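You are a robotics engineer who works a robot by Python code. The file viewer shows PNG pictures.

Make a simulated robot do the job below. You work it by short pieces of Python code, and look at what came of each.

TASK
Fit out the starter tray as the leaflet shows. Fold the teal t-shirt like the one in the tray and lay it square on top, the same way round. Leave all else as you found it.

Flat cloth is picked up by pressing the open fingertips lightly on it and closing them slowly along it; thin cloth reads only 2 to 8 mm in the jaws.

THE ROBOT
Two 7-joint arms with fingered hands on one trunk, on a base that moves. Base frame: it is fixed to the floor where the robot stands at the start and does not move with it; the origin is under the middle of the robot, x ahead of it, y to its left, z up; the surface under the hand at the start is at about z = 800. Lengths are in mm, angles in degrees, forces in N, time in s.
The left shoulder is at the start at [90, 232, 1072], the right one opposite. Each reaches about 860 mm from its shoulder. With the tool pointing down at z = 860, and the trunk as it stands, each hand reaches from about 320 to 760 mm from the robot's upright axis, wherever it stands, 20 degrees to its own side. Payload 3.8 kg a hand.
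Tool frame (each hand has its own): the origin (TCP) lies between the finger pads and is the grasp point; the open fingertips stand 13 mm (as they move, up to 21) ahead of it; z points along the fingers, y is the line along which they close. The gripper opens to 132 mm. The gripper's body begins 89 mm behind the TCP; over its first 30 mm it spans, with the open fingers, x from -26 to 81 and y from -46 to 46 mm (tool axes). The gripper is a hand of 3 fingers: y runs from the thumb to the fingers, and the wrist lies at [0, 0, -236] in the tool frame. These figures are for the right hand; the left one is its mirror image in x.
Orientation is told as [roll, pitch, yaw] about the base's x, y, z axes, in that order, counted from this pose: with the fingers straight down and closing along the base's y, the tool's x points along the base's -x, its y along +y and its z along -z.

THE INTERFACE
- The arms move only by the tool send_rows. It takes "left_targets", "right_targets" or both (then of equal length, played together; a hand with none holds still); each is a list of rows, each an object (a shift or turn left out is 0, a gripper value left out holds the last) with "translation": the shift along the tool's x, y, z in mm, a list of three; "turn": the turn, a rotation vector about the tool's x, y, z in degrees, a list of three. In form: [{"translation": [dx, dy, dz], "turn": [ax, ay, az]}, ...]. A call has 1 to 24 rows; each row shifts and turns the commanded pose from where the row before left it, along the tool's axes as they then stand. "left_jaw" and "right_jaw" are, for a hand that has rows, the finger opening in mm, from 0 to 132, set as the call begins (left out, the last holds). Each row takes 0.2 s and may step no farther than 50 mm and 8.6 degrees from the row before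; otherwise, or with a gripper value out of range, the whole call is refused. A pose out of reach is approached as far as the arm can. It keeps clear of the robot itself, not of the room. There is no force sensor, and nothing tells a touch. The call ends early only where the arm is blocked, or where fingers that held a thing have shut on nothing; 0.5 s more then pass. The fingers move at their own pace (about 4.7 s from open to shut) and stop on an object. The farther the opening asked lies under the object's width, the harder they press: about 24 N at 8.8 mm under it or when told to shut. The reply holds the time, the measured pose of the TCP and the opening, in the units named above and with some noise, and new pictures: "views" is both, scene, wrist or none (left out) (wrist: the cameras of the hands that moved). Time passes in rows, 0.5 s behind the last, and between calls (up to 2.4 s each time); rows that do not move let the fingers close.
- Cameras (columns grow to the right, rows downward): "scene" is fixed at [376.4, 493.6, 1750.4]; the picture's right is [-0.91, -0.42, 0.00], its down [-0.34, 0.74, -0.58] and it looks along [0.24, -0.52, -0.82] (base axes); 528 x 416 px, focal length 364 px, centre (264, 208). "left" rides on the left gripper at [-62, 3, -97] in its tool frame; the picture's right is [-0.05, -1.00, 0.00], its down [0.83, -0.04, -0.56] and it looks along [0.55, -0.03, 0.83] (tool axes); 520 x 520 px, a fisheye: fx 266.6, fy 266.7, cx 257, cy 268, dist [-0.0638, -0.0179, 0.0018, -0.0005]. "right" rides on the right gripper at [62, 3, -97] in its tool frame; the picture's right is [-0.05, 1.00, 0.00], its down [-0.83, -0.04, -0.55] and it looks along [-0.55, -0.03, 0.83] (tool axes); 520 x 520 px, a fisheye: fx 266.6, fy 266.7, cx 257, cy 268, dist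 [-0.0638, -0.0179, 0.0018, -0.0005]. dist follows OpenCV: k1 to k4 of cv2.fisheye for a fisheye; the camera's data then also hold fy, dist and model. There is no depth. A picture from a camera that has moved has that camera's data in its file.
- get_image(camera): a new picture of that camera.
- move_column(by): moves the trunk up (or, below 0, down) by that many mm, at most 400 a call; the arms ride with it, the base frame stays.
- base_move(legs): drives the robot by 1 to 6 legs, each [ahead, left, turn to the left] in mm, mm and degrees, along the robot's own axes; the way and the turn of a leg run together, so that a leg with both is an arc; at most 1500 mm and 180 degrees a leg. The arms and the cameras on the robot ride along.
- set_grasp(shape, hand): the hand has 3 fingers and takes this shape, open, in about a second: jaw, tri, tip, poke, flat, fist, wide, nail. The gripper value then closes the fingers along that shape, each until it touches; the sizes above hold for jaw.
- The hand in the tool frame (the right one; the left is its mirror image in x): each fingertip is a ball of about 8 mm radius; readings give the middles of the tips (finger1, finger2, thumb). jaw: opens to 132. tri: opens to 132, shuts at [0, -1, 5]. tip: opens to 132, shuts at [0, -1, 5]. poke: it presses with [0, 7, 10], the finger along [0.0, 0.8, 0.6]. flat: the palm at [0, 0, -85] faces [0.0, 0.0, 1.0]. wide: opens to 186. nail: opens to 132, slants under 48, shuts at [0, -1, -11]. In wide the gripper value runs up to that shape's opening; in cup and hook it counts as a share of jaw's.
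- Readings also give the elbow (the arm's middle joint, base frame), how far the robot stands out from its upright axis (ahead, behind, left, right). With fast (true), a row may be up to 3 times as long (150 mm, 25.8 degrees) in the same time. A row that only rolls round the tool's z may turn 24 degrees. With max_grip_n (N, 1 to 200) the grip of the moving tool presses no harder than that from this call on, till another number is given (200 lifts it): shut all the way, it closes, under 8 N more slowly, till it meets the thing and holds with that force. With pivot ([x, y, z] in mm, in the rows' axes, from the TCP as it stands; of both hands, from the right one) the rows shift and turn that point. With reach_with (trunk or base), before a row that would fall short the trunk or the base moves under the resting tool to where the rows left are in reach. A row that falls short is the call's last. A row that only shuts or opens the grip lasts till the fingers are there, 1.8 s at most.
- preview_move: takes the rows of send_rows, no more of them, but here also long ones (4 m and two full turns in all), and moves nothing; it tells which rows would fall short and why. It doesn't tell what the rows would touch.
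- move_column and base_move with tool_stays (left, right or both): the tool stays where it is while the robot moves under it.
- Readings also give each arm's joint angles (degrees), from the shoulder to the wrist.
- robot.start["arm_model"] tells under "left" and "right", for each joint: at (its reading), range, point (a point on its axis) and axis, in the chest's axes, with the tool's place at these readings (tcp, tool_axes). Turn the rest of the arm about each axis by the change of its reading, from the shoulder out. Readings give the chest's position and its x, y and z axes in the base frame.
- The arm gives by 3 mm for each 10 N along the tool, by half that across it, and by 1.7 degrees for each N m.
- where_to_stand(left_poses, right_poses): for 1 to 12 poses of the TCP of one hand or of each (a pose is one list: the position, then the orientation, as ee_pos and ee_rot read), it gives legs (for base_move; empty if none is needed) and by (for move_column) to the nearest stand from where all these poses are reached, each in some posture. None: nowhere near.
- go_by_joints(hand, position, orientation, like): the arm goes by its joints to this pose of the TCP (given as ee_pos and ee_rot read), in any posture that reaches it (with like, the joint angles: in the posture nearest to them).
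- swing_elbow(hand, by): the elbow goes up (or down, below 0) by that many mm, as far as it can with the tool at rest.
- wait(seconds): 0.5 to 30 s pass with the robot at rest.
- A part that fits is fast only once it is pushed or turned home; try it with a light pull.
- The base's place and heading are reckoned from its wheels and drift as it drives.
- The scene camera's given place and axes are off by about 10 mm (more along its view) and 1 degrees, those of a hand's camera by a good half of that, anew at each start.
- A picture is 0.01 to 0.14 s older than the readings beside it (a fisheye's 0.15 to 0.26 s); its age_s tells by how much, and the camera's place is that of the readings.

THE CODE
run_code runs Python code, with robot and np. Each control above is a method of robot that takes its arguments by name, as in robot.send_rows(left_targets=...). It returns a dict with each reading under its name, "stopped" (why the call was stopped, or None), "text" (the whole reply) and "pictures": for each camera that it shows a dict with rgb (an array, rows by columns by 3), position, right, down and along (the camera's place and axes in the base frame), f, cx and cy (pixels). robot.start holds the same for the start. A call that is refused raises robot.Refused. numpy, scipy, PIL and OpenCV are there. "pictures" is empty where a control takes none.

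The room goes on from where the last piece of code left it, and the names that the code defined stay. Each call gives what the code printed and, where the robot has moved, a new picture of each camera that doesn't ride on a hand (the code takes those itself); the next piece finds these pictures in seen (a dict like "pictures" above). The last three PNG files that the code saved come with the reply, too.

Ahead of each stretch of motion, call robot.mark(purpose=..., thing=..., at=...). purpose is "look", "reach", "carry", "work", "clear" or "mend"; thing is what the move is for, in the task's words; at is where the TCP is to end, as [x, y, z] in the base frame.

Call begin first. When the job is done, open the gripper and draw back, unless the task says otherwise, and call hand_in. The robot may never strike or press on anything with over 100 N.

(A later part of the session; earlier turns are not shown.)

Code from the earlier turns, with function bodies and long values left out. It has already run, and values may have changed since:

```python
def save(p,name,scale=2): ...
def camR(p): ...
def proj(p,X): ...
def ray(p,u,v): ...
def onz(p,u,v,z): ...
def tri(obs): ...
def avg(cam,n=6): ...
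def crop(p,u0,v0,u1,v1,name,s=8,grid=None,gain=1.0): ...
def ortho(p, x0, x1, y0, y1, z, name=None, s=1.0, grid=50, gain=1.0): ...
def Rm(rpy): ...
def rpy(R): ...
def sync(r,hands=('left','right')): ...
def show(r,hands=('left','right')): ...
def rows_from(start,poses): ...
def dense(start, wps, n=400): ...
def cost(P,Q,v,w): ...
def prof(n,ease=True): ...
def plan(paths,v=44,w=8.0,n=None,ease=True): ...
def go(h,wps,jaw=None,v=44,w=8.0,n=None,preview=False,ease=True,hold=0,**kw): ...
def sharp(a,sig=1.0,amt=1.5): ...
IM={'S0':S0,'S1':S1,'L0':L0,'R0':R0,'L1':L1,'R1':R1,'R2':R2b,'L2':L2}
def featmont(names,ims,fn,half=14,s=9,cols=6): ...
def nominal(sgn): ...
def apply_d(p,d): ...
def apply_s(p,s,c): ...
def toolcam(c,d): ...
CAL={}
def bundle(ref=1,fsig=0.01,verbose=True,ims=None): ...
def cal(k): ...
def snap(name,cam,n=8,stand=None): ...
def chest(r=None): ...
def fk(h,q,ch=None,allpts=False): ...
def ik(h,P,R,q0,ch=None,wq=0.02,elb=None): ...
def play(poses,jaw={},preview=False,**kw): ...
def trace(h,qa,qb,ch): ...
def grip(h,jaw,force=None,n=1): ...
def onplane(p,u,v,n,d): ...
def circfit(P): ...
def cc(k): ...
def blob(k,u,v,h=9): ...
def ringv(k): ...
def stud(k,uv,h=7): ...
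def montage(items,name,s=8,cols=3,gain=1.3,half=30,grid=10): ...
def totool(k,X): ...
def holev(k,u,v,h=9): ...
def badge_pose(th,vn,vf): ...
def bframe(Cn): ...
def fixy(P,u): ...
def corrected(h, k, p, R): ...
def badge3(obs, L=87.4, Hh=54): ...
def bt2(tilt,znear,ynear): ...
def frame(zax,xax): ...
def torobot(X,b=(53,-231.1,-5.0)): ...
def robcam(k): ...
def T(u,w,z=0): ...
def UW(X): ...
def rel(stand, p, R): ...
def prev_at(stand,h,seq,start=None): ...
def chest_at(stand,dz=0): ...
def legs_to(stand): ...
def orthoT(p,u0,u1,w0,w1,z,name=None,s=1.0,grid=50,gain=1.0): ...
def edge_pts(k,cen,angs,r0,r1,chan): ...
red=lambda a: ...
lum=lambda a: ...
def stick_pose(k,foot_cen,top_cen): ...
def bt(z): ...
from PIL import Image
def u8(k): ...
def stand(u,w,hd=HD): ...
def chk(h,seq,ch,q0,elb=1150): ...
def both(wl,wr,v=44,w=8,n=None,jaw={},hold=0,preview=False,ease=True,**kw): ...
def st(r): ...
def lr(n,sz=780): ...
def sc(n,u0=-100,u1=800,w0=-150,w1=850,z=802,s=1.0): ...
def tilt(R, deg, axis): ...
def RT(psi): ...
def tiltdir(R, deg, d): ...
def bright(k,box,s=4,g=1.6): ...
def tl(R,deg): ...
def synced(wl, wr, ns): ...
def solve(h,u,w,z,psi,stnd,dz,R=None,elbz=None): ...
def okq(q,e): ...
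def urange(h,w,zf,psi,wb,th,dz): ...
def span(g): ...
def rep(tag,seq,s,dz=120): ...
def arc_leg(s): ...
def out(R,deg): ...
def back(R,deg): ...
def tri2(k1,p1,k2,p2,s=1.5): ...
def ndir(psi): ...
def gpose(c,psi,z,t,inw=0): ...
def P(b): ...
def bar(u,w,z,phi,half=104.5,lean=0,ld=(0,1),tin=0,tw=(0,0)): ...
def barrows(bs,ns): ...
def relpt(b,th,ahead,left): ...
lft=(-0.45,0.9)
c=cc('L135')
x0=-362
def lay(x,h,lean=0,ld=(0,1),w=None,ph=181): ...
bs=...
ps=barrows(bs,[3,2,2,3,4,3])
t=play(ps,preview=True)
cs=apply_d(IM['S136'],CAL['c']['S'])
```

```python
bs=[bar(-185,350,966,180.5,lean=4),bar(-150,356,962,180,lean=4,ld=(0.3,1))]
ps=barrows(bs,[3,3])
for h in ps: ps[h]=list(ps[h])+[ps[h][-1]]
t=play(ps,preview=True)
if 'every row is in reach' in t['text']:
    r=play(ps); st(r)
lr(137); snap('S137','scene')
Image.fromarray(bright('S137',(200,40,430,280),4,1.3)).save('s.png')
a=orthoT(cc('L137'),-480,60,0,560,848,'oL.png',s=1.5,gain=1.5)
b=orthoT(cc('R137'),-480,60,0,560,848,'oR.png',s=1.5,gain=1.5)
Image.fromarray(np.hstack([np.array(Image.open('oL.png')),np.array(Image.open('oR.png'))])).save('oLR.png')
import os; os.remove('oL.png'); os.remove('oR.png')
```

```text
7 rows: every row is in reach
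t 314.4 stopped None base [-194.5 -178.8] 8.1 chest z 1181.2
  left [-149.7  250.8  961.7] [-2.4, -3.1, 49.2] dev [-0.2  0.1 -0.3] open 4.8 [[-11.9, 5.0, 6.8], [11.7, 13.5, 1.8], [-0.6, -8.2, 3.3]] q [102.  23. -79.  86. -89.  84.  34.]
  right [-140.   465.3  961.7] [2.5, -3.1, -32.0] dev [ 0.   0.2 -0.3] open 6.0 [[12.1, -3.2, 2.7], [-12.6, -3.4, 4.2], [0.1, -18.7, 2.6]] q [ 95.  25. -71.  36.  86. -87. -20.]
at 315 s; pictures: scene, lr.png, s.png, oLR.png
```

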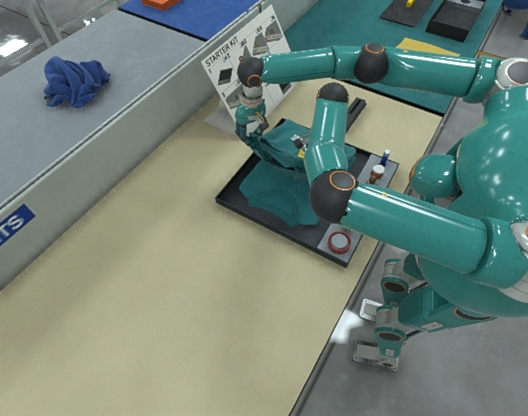

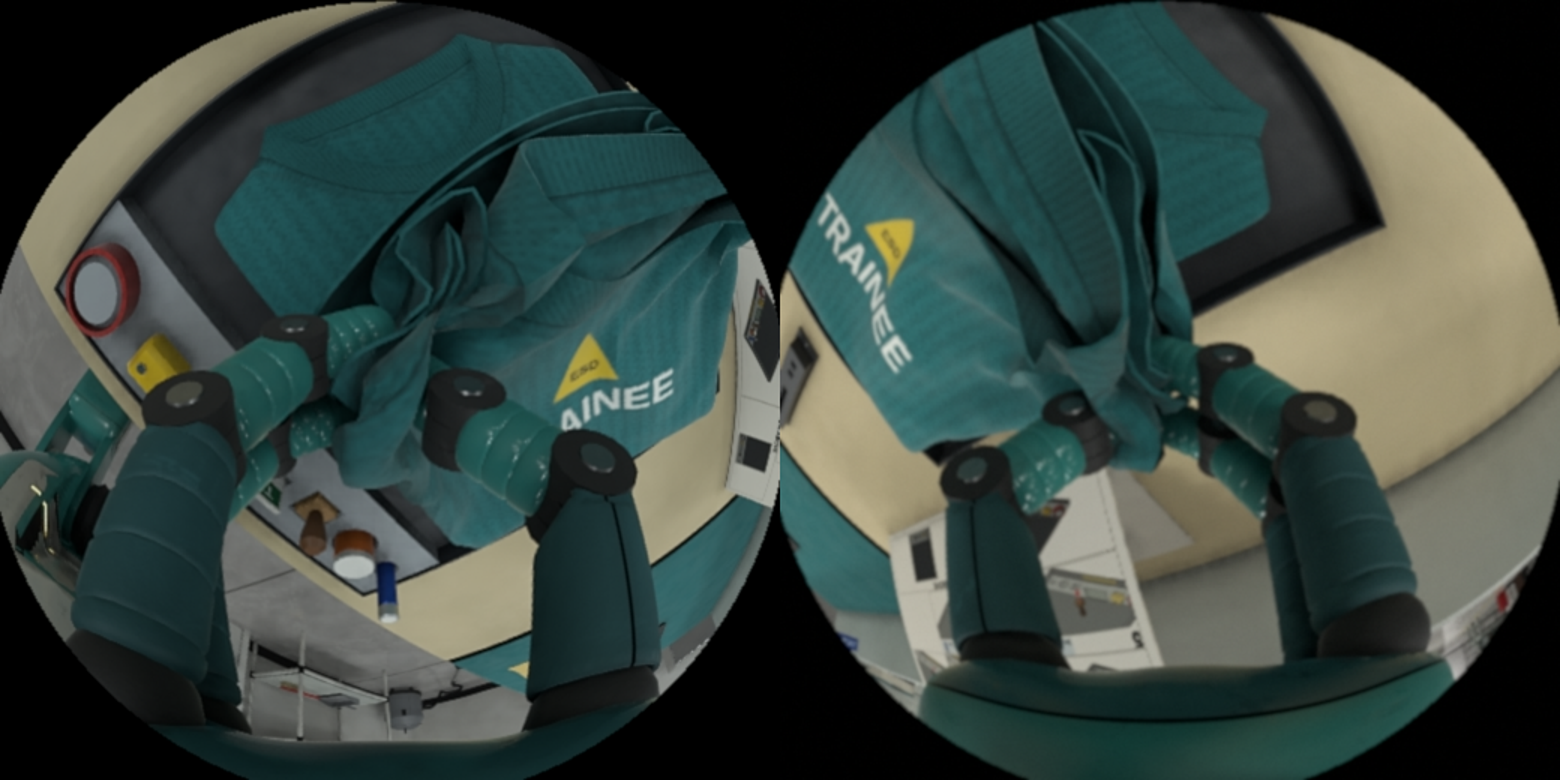

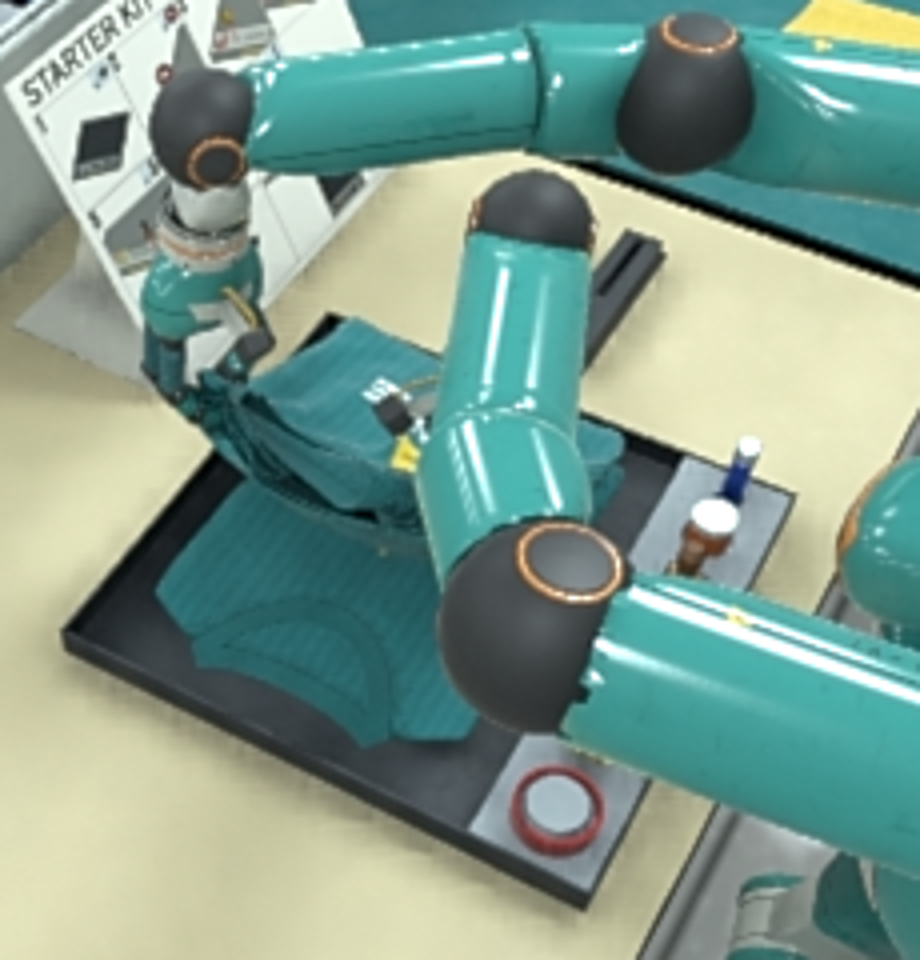

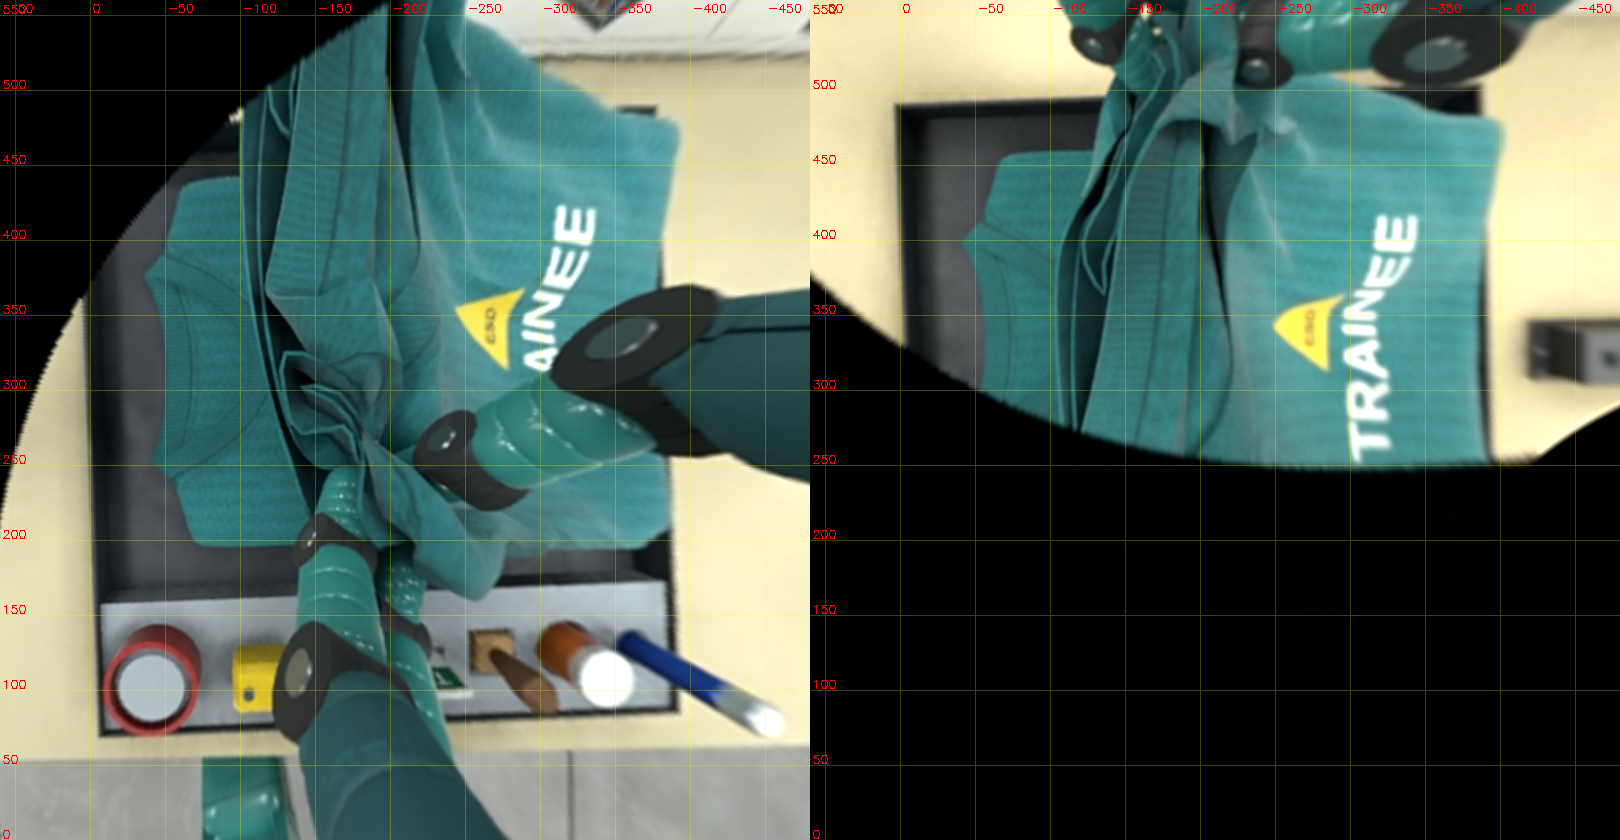

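```python
rt=(0.5,0.85)
bs=[bar(-122,343,920,180,lean=4,ld=rt),bar(-103,331,878,180,lean=4,ld=rt),bar(-96,326,848,180,lean=4,ld=rt)]
ps=barrows(bs,[3,3,3])
for h in ps: ps[h]=list(ps[h])+[ps[h][-1]]
t=play(ps,preview=True)
if 'every row is in reach' in t['text']:
    r=play(ps); st(r)
def views(n,z=845):
    lr(n); snap('S%d'%n,'scene')
    Image.fromarray(bright('S%d'%n,(200,80,410,280),5,1.3)).save('s.png')
    orthoT(cc('L%d'%n),-480,60,0,560,z,'oL.png',s=1.5,gain=1.5); orthoT(cc('R%d'%n),-480,60,0,560,z,'oR.png',s=1.5,gain=1.5)
    a=np.hstack([np.array(Image.open('oL.png')),np.array(Image.open('oR.png'))]); os.remove('oL.png'); os.remove('oR.png')
    Image.fromarray(a).save('oLR.png')
views(138)
```

```text
10 rows: every row is in reach
t 317.0 stopped None base [-194.5 -178.8] 8.1 chest z 1181.2
  left [-94.7 220.4 847.7] [-1.5, -3.6, 49.2] dev [ 0.8 -0.3 -0.3] open 4.8 [[-11.9, 5.0, 6.8], [12.2, 12.1, 1.0], [-0.6, -8.2, 3.3]] q [  90.   29.  -87.   95. -100.   76.   37.]
  right [-86.8 435.4 849.2] [3.0, -2.4, -32.0] dev [-0.7  0.3  1.2] open 6.0 [[11.5, -3.1, 3.6], [-11.9, -2.7, 5.0], [0.1, -18.7, 2.6]] q [ 88.  11. -71.  24.  82. -78. -20.]
at 317 s; pictures: scene, lr.png, s.png, oLR.png
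```

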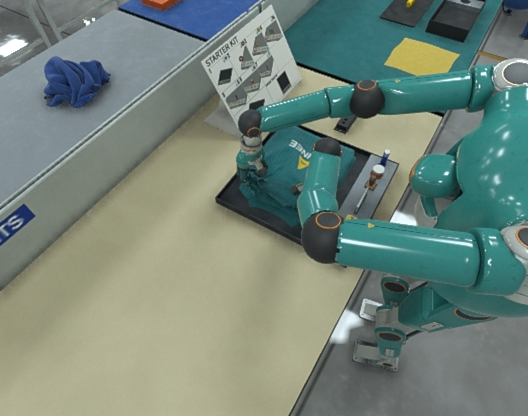

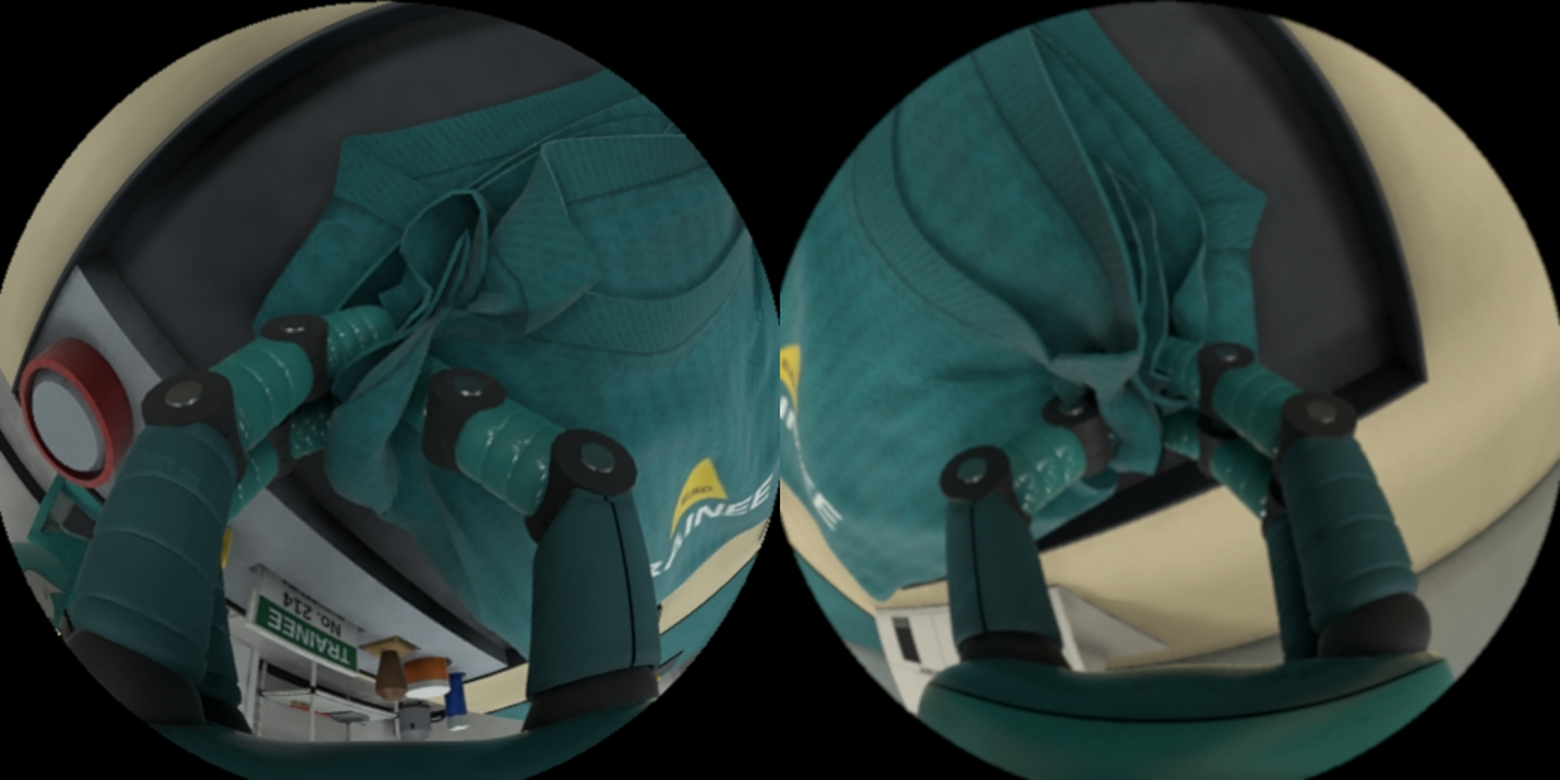

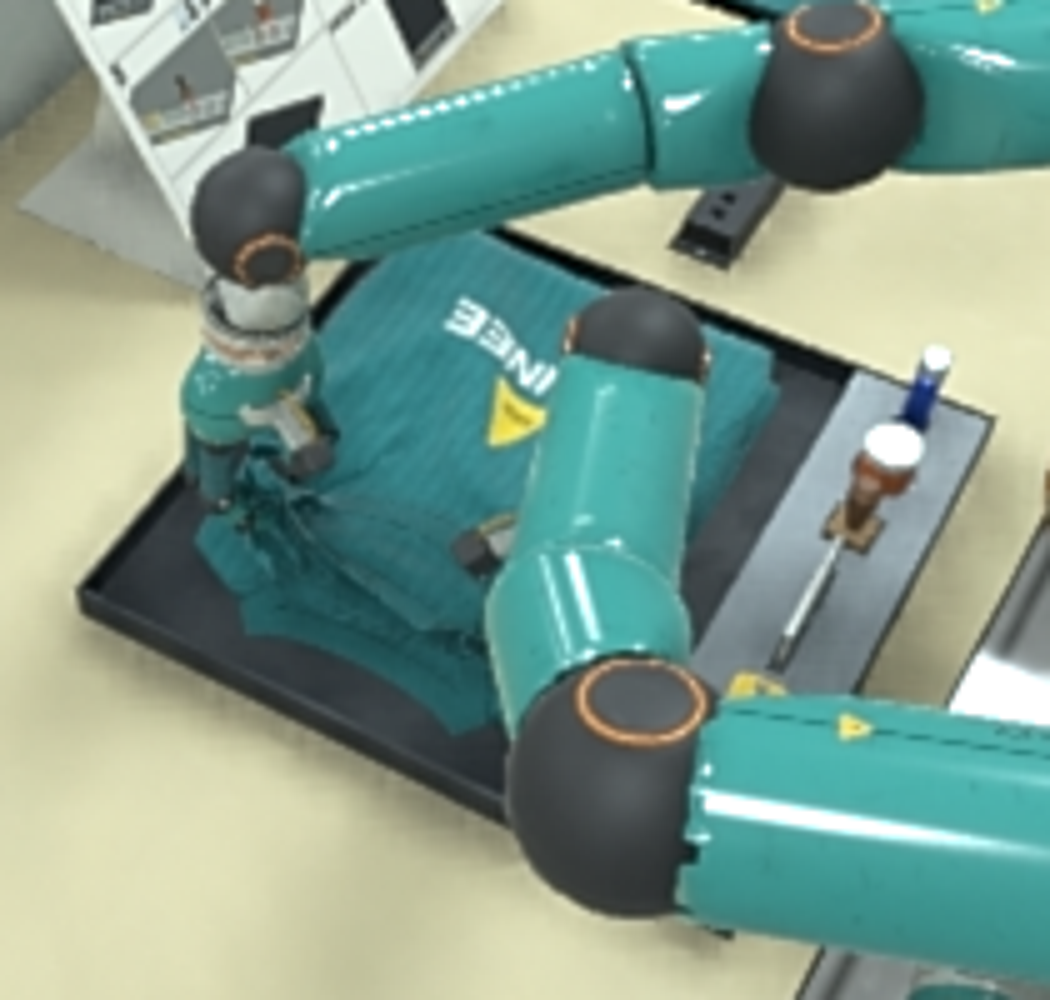

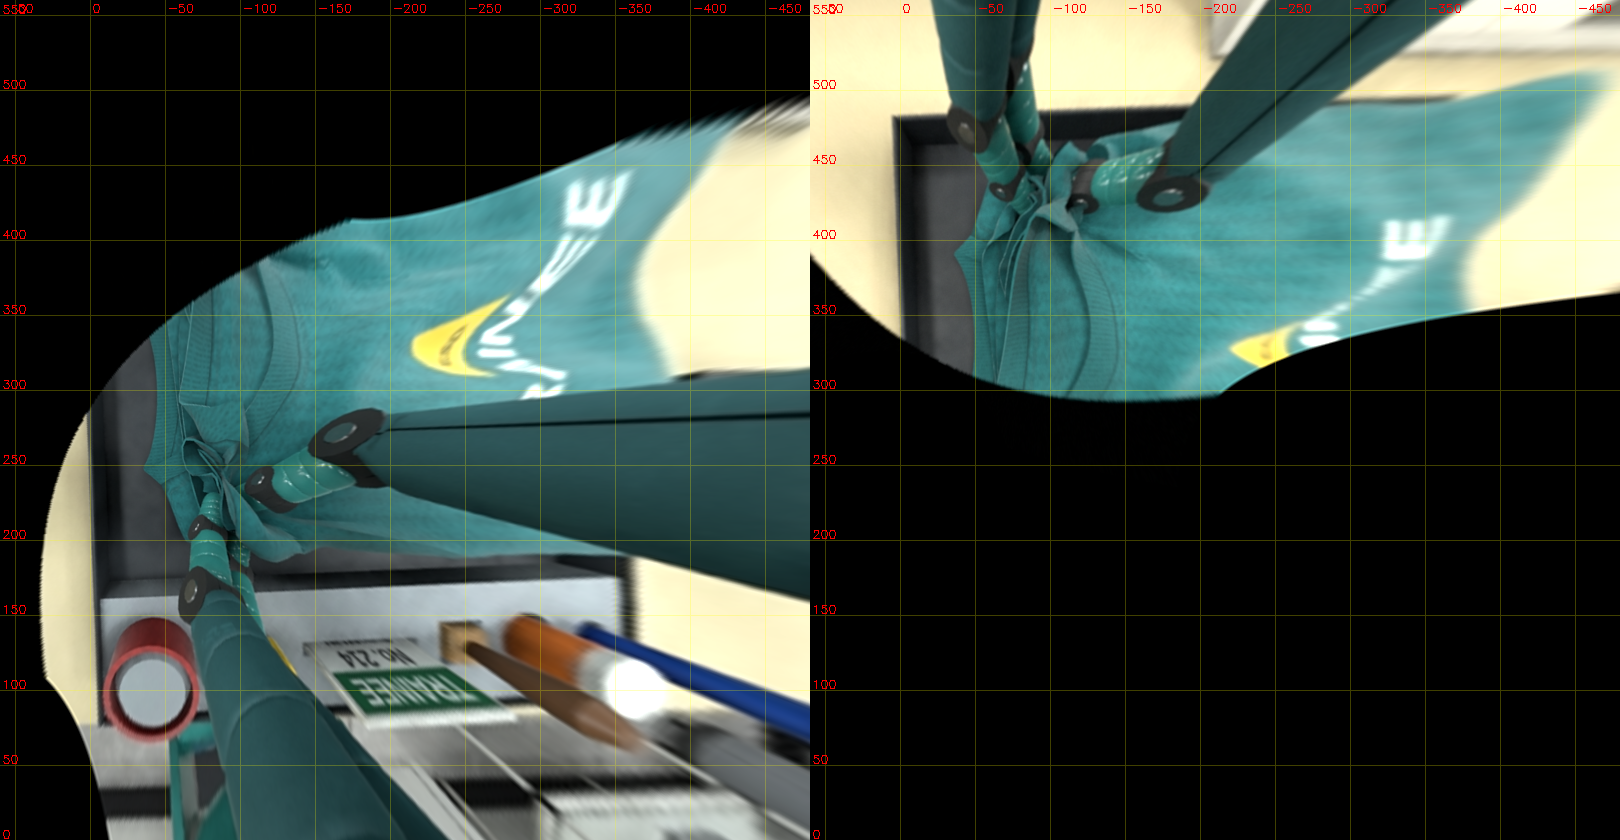

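```python
b=bar(-81,324,843,180,lean=4,ld=rt)
Lp=np.array(b[0][:2]); Rp=np.array(b[1][:2]); print(Lp,Rp)
def RLr(l): return tiltdir(RT(56),l,(0.7,-0.3))
def RRr(l): return tiltdir(RT(-25),l,(0.62,0.78))
ps=synced([(T(*Lp,843),RLr(2))],[(T(*Rp,845),RRr(8))],[4])
dl=np.array([0.8,-0.6]); dr=np.array([0.94,0.3])
ds=[2.5,5,8,11,14,17,19]
ps2={'left':[(T(*(Lp+d*dl),843+0.1*d),RLr(2+0.2*d)) for d in ds],'right':[(T(*(Rp+d*dr),845+0.15*d),RRr(8+0.2*d)) for d in ds]}
ps3={'left':[(T(*(Lp+d*dl),z),RLr(6)) for d,z in ((27,845),(35,845),(42,847),(45,857),(45,880))],'right':[(T(*(Rp+d*dr),z),RRr(l)) for d,z,l in ((27,848,13),(35,848,14),(42,850,15),(44,860,15),(42,882,15))]}
t=play({h:ps[h]+ps2[h]+ps3[h] for h in ps},preview=True)
if 'every row is in reach' in t['text']:
    r=play(ps); st(r)
    robot.mark(purpose='clear',thing='teal t-shirt',at=[float(x) for x in T(-45,195,930)])
    r=play(ps2,jaw={'left':42,'right':42}); st(r)
    views(139)
```

```text
[-80.4408071  218.67096243] [-71.03061434 433.14880088]
16 rows: every row is in reach
t 318.5 stopped None base [-194.5 -178.8] 8.1 chest z 1181.1
  left [-80.9 218.  843.7] [1.6, -0.9, 49.1] dev [-0.4 -0.7  0.7] open 4.5 [[-11.9, 5.0, 6.8], [12.2, 12.1, 1.0], [-0.6, -8.2, 3.3]] q [ 89.  30. -86.  92. -96.  77.  32.]
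  right [-73.7 432.4 848.4] [6.6, -3.8, -32.1] dev [-2.7 -0.8  3.4] open 6.3 [[11.5, -3.1, 3.6], [-11.9, -2.7, 5.0], [0.1, -18.7, 2.6]] q [ 88.  16. -75.  35.  83. -73. -13.]
t 320.3 stopped None base [-194.5 -178.8] 8.1 chest z 1181.1
  left [-64.8 207.3 845.7] [4.9, -3.2, 48.9] dev [0.4 0.1 0.8] open 43.8 [[-11.8, 28.3, 5.2], [11.9, 29.1, 5.0], [-0.1, -32.2, 4.4]] q [ 90.  30. -88.  94. -95.  80.  33.]
  right [-54.  438.9 852. ] [10.0, -5.4, -32.1] dev [-0.8  0.   4.1] open 45.0 [[11.8, 29.6, 5.5], [-12.3, 28.7, 5.3], [0.3, -34.5, 4.7]] q [ 88.  14. -74.  35.  82. -70. -12.]
at 320 s; pictures: scene, lr.png, s.png, oLR.png
```

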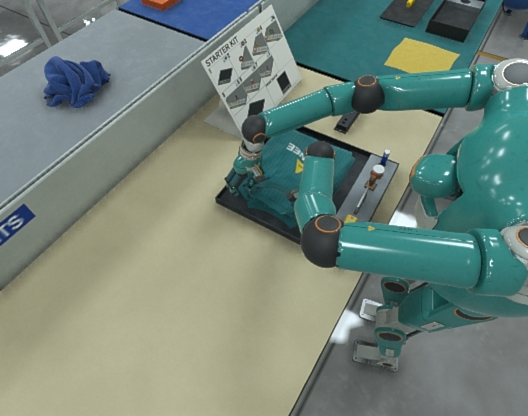

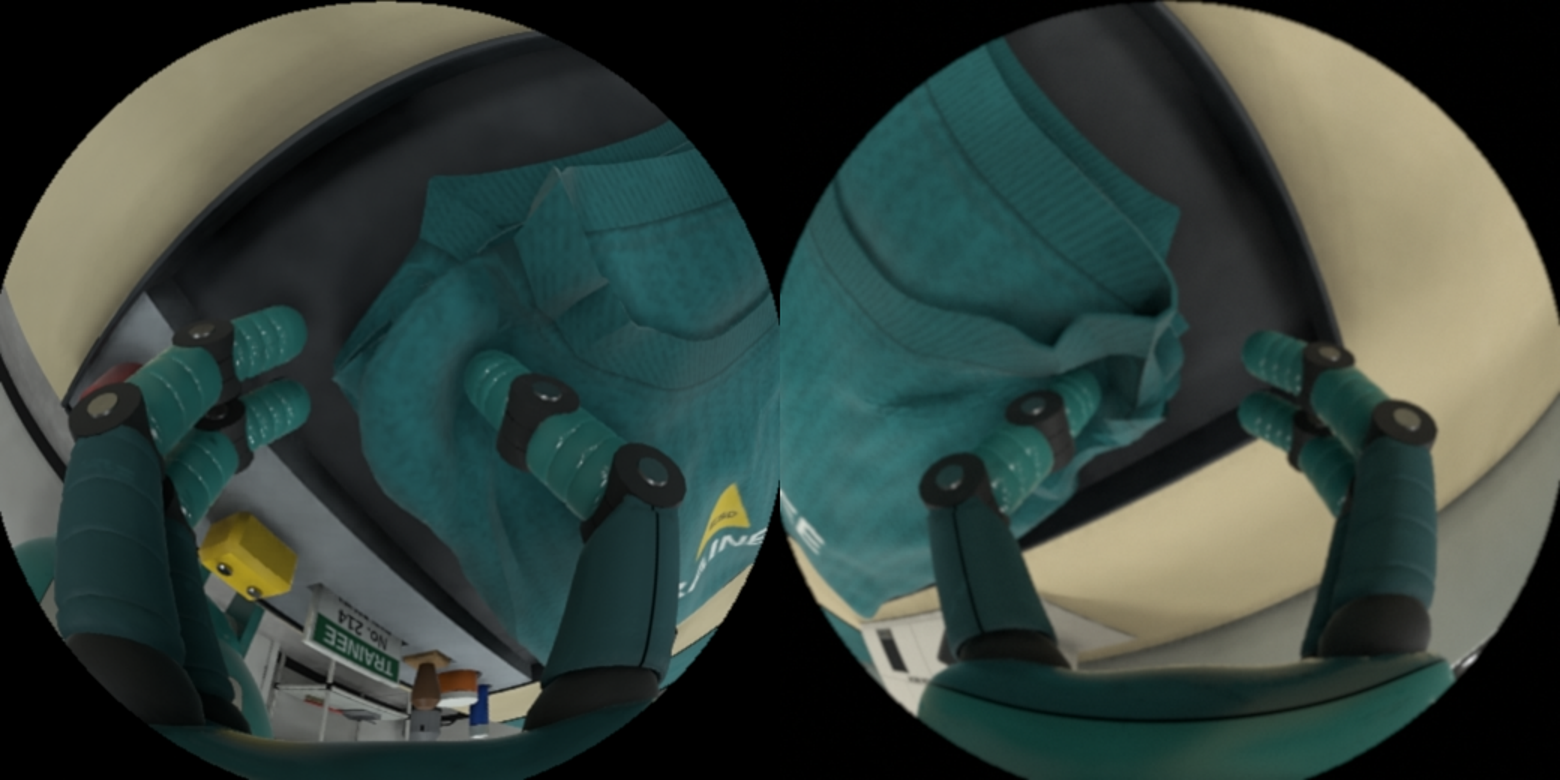

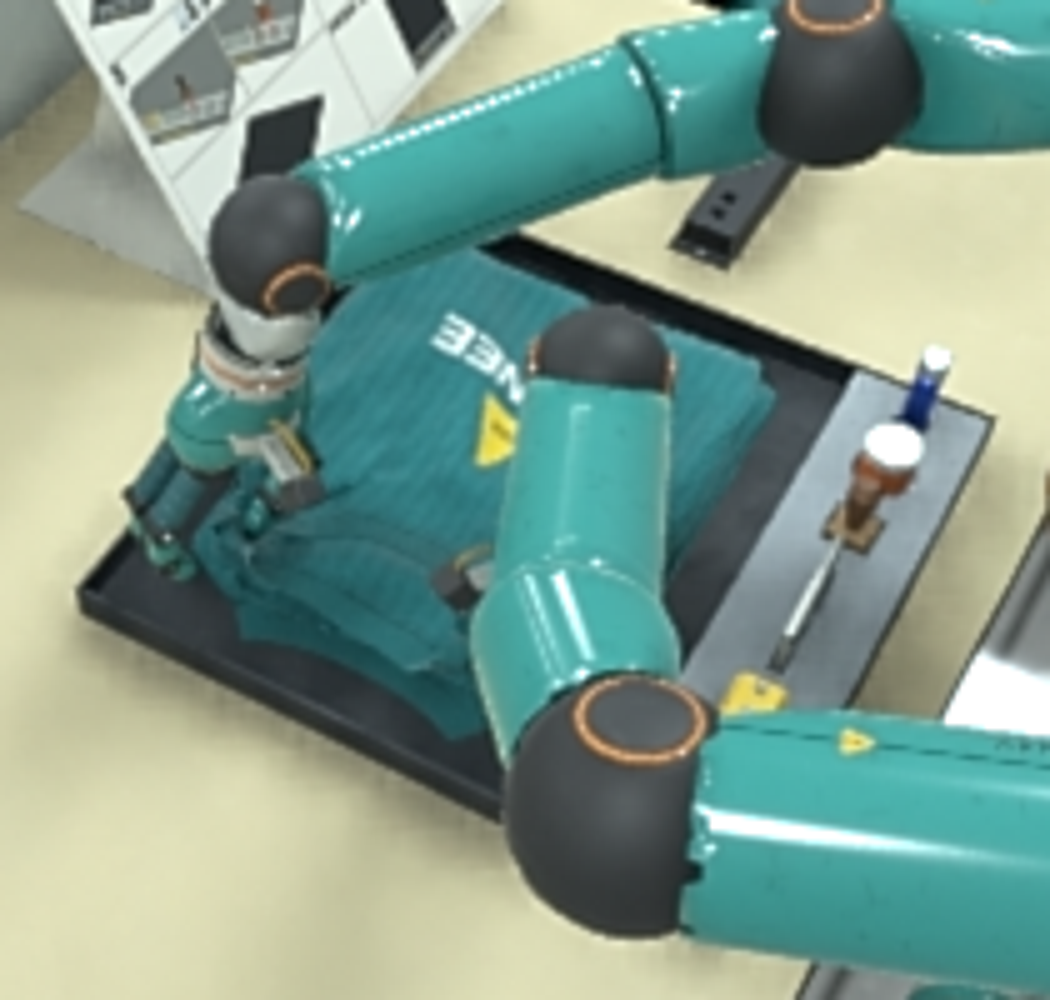

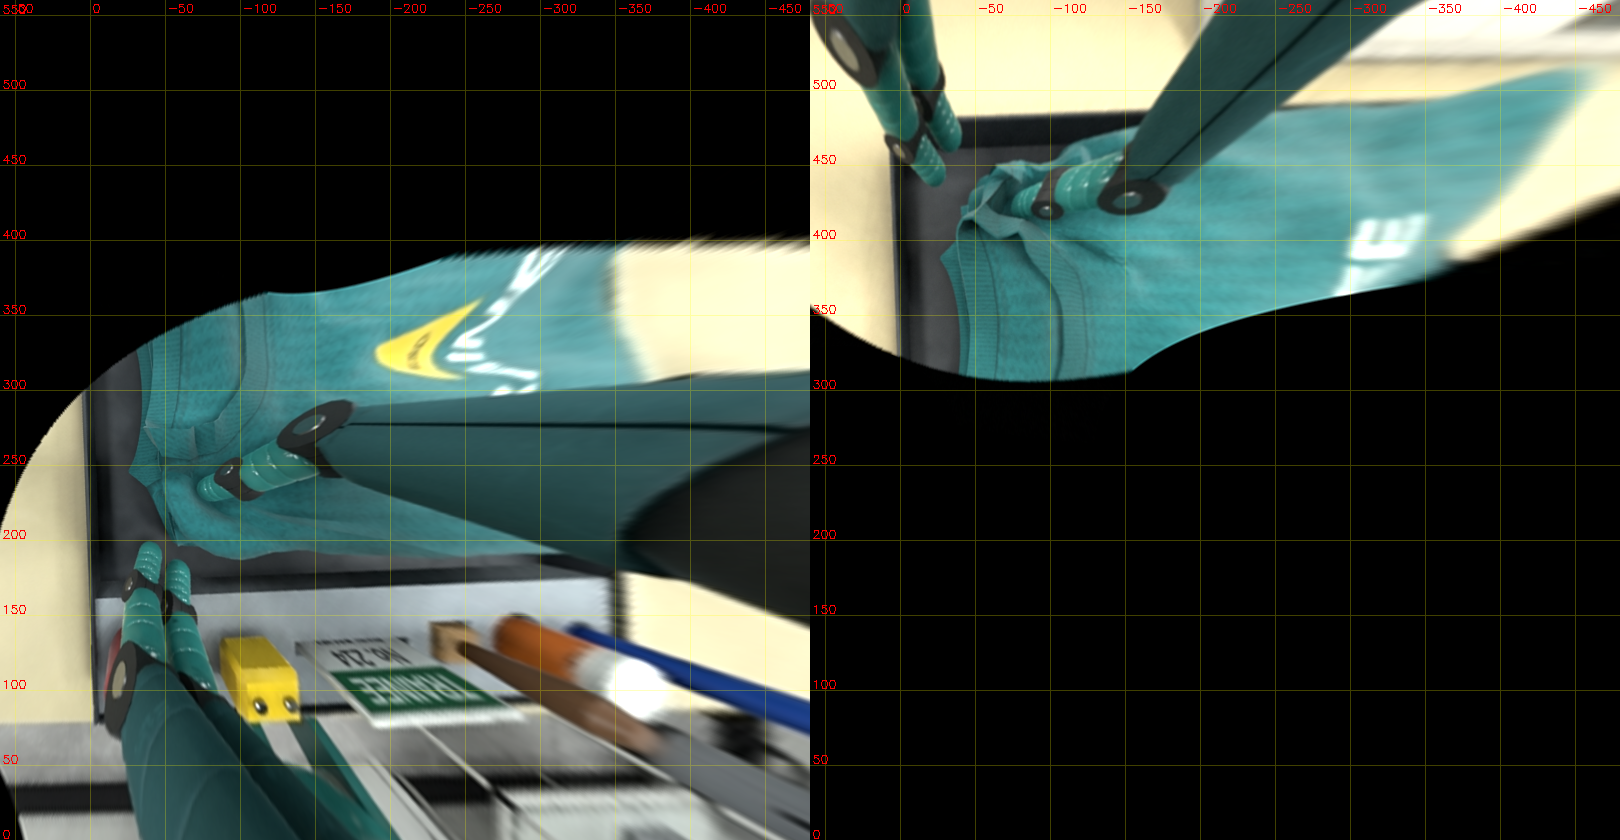

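```python
pl=[(T(*(Lp+d*dl),z),RLr(6)) for d,z in ((20,848),(24,850),(28,852),(31,856),(33,866),(33,885),(30,912),(24,940),(18,965),(14,985),(12,992),(12,992))]
pr=[(T(*(Rp+d*dr),z),RRr(l)) for d,z,l in ((19,855,12),(26,856,13),(34,856,14),(41,857,15),(44,866,15),(42,886,15),(34,912,14),(22,940,13),(10,965,12),(0,985,11),(-4,992,10),(-4,992,10))]
t=play({'left':pl,'right':pr},preview=True)
if 'every row is in reach' in t['text']:
    r=play({'left':pl,'right':pr}); st(r)
views(140,z=838)
```

```text
12 rows: every row is in reach
t 323.4 stopped None base [-194.5 -178.8] 8.1 chest z 1180.8
  left [-70.7 211.4 992.6] [5.0, -3.1, 48.9] dev [ 0.2 -0.1  0.6] open 42.9 [[-11.8, 28.3, 5.2], [11.9, 29.1, 5.0], [0.2, -30.2, 3.9]] q [102.  35. -78.  96. -82.  92.  32.]
  right [-74.9 431.5 991.9] [8.9, -4.4, -32.0] dev [-0.1 -0.4 -0.1] open 40.8 [[11.8, 29.6, 5.5], [-12.3, 28.7, 5.3], [0.3, -30.2, 3.4]] q [ 98.  27. -71.  50.  87. -84.  -6.]
at 323 s; pictures: scene, lr.png, s.png, oLR.png
```

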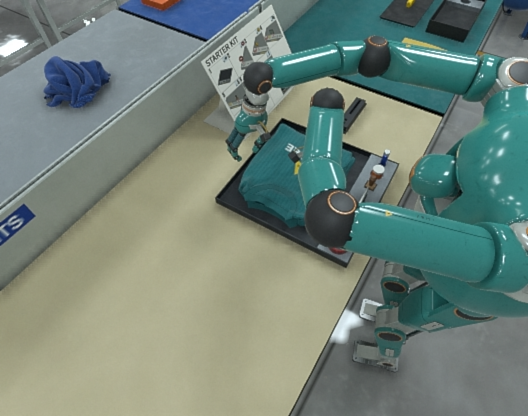

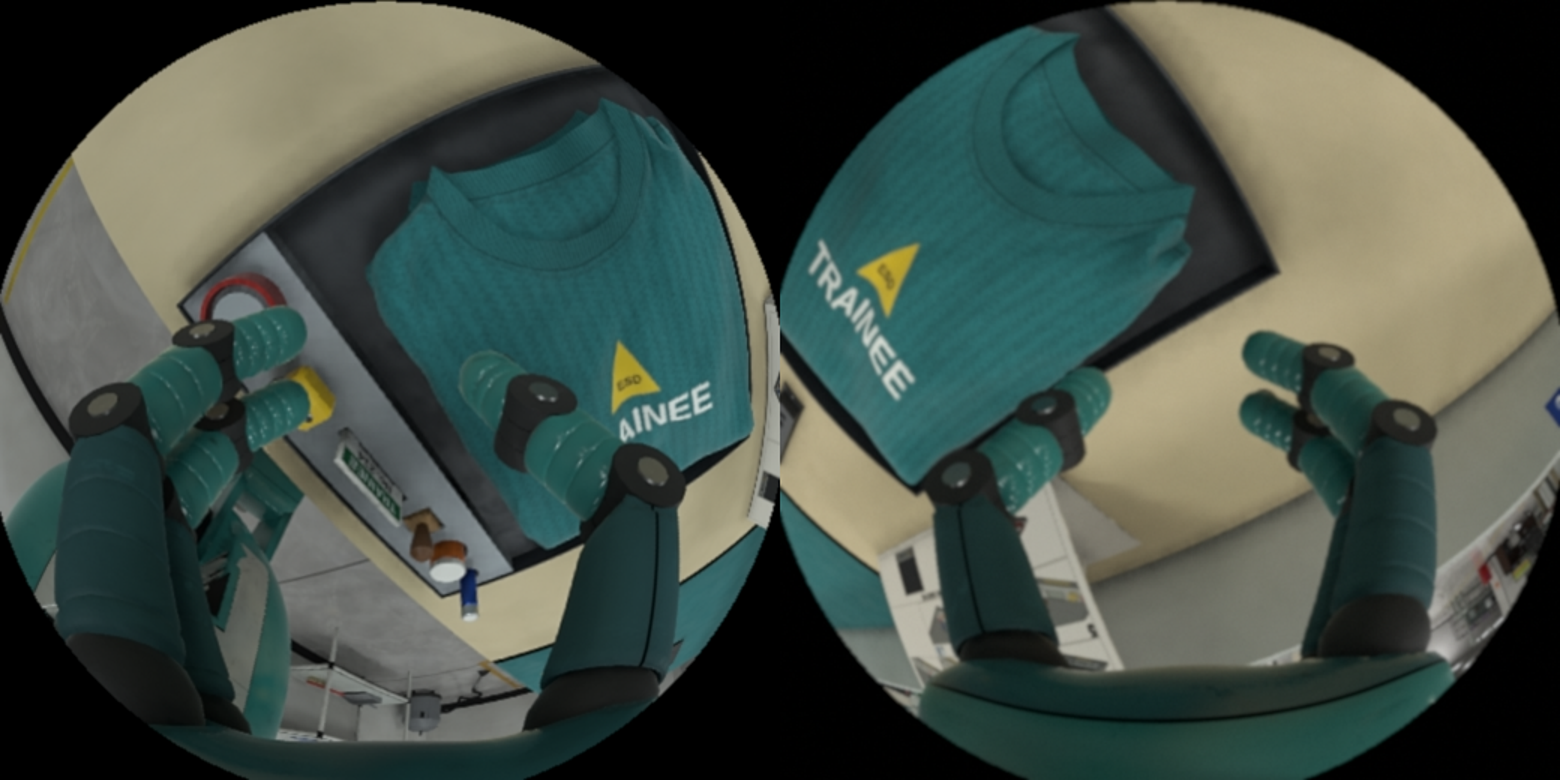

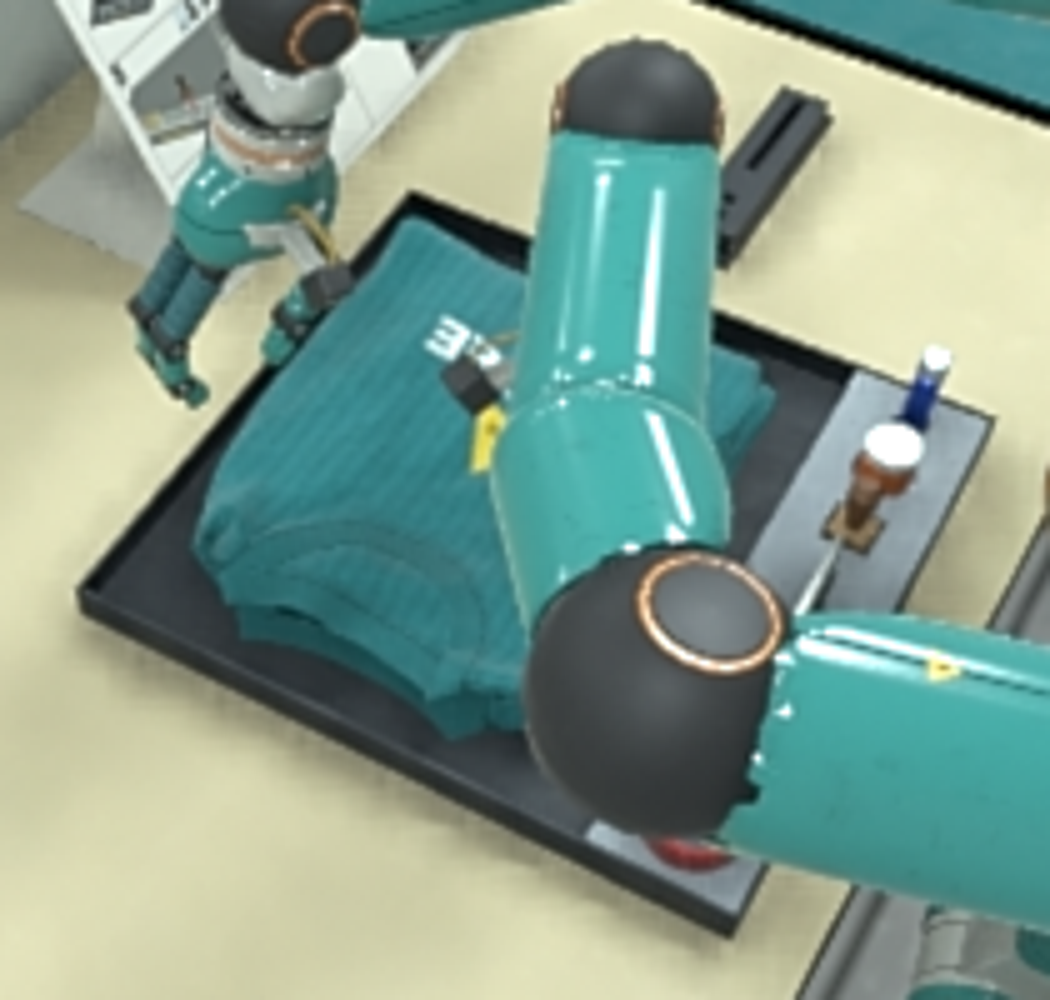

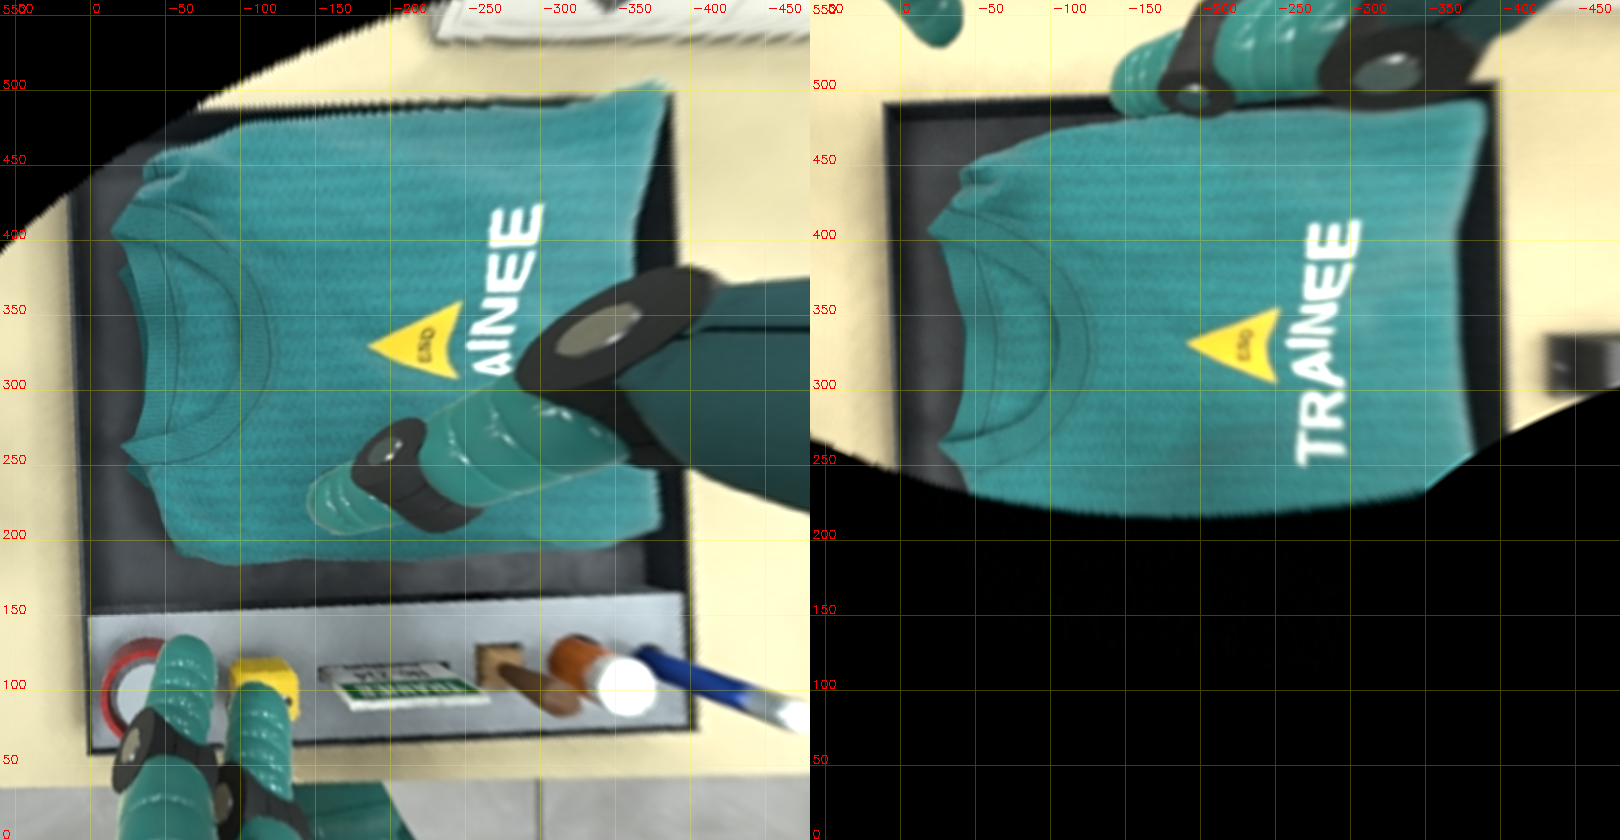

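```python
for nm,a,b in (('apex',(618,340),(920,243)),('base far',(661,394),(893,317)),('base near',(612,414),(856,273)),('E bottom',(712,406),(901,401)),('E top',(708,382),(915,378)),
               ('collar near',(432,167),(1078,34)),('collar far',(605,100),(1194,187)),('fold far corner',(752,432),(905,481))):
    print(nm,tri2('L140',a,'R140',(b[0]-780,b[1])))
Image.fromarray(bright('L140',(230,40,520,400),4,1.6)).save('l.png')
Image.fromarray(bright('R140',(0,0,340,350),4,1.6)).save('r.png')
```

```text
apex (array([-190.7,  331.7,  832.8]), 3.6)
base far (array([-248.6,  358.4,  840.2]), 3.5)
base near (array([-247.2,  307.2,  840.2]), 4.7)
E bottom (array([-286.9,  413.2,  853.3]), 2.0)
E top (array([-253.2,  405.8,  858.2]), 2.4)
collar near (array([-23. , 262.4, 832.9]), 4.0)
collar far (array([-17.6, 406.6, 839.7]), 1.6)
fold far corner (array([-331.8,  462.4,  879.3]), 4.6)
at 323 s; pictures: l.png, r.png
```

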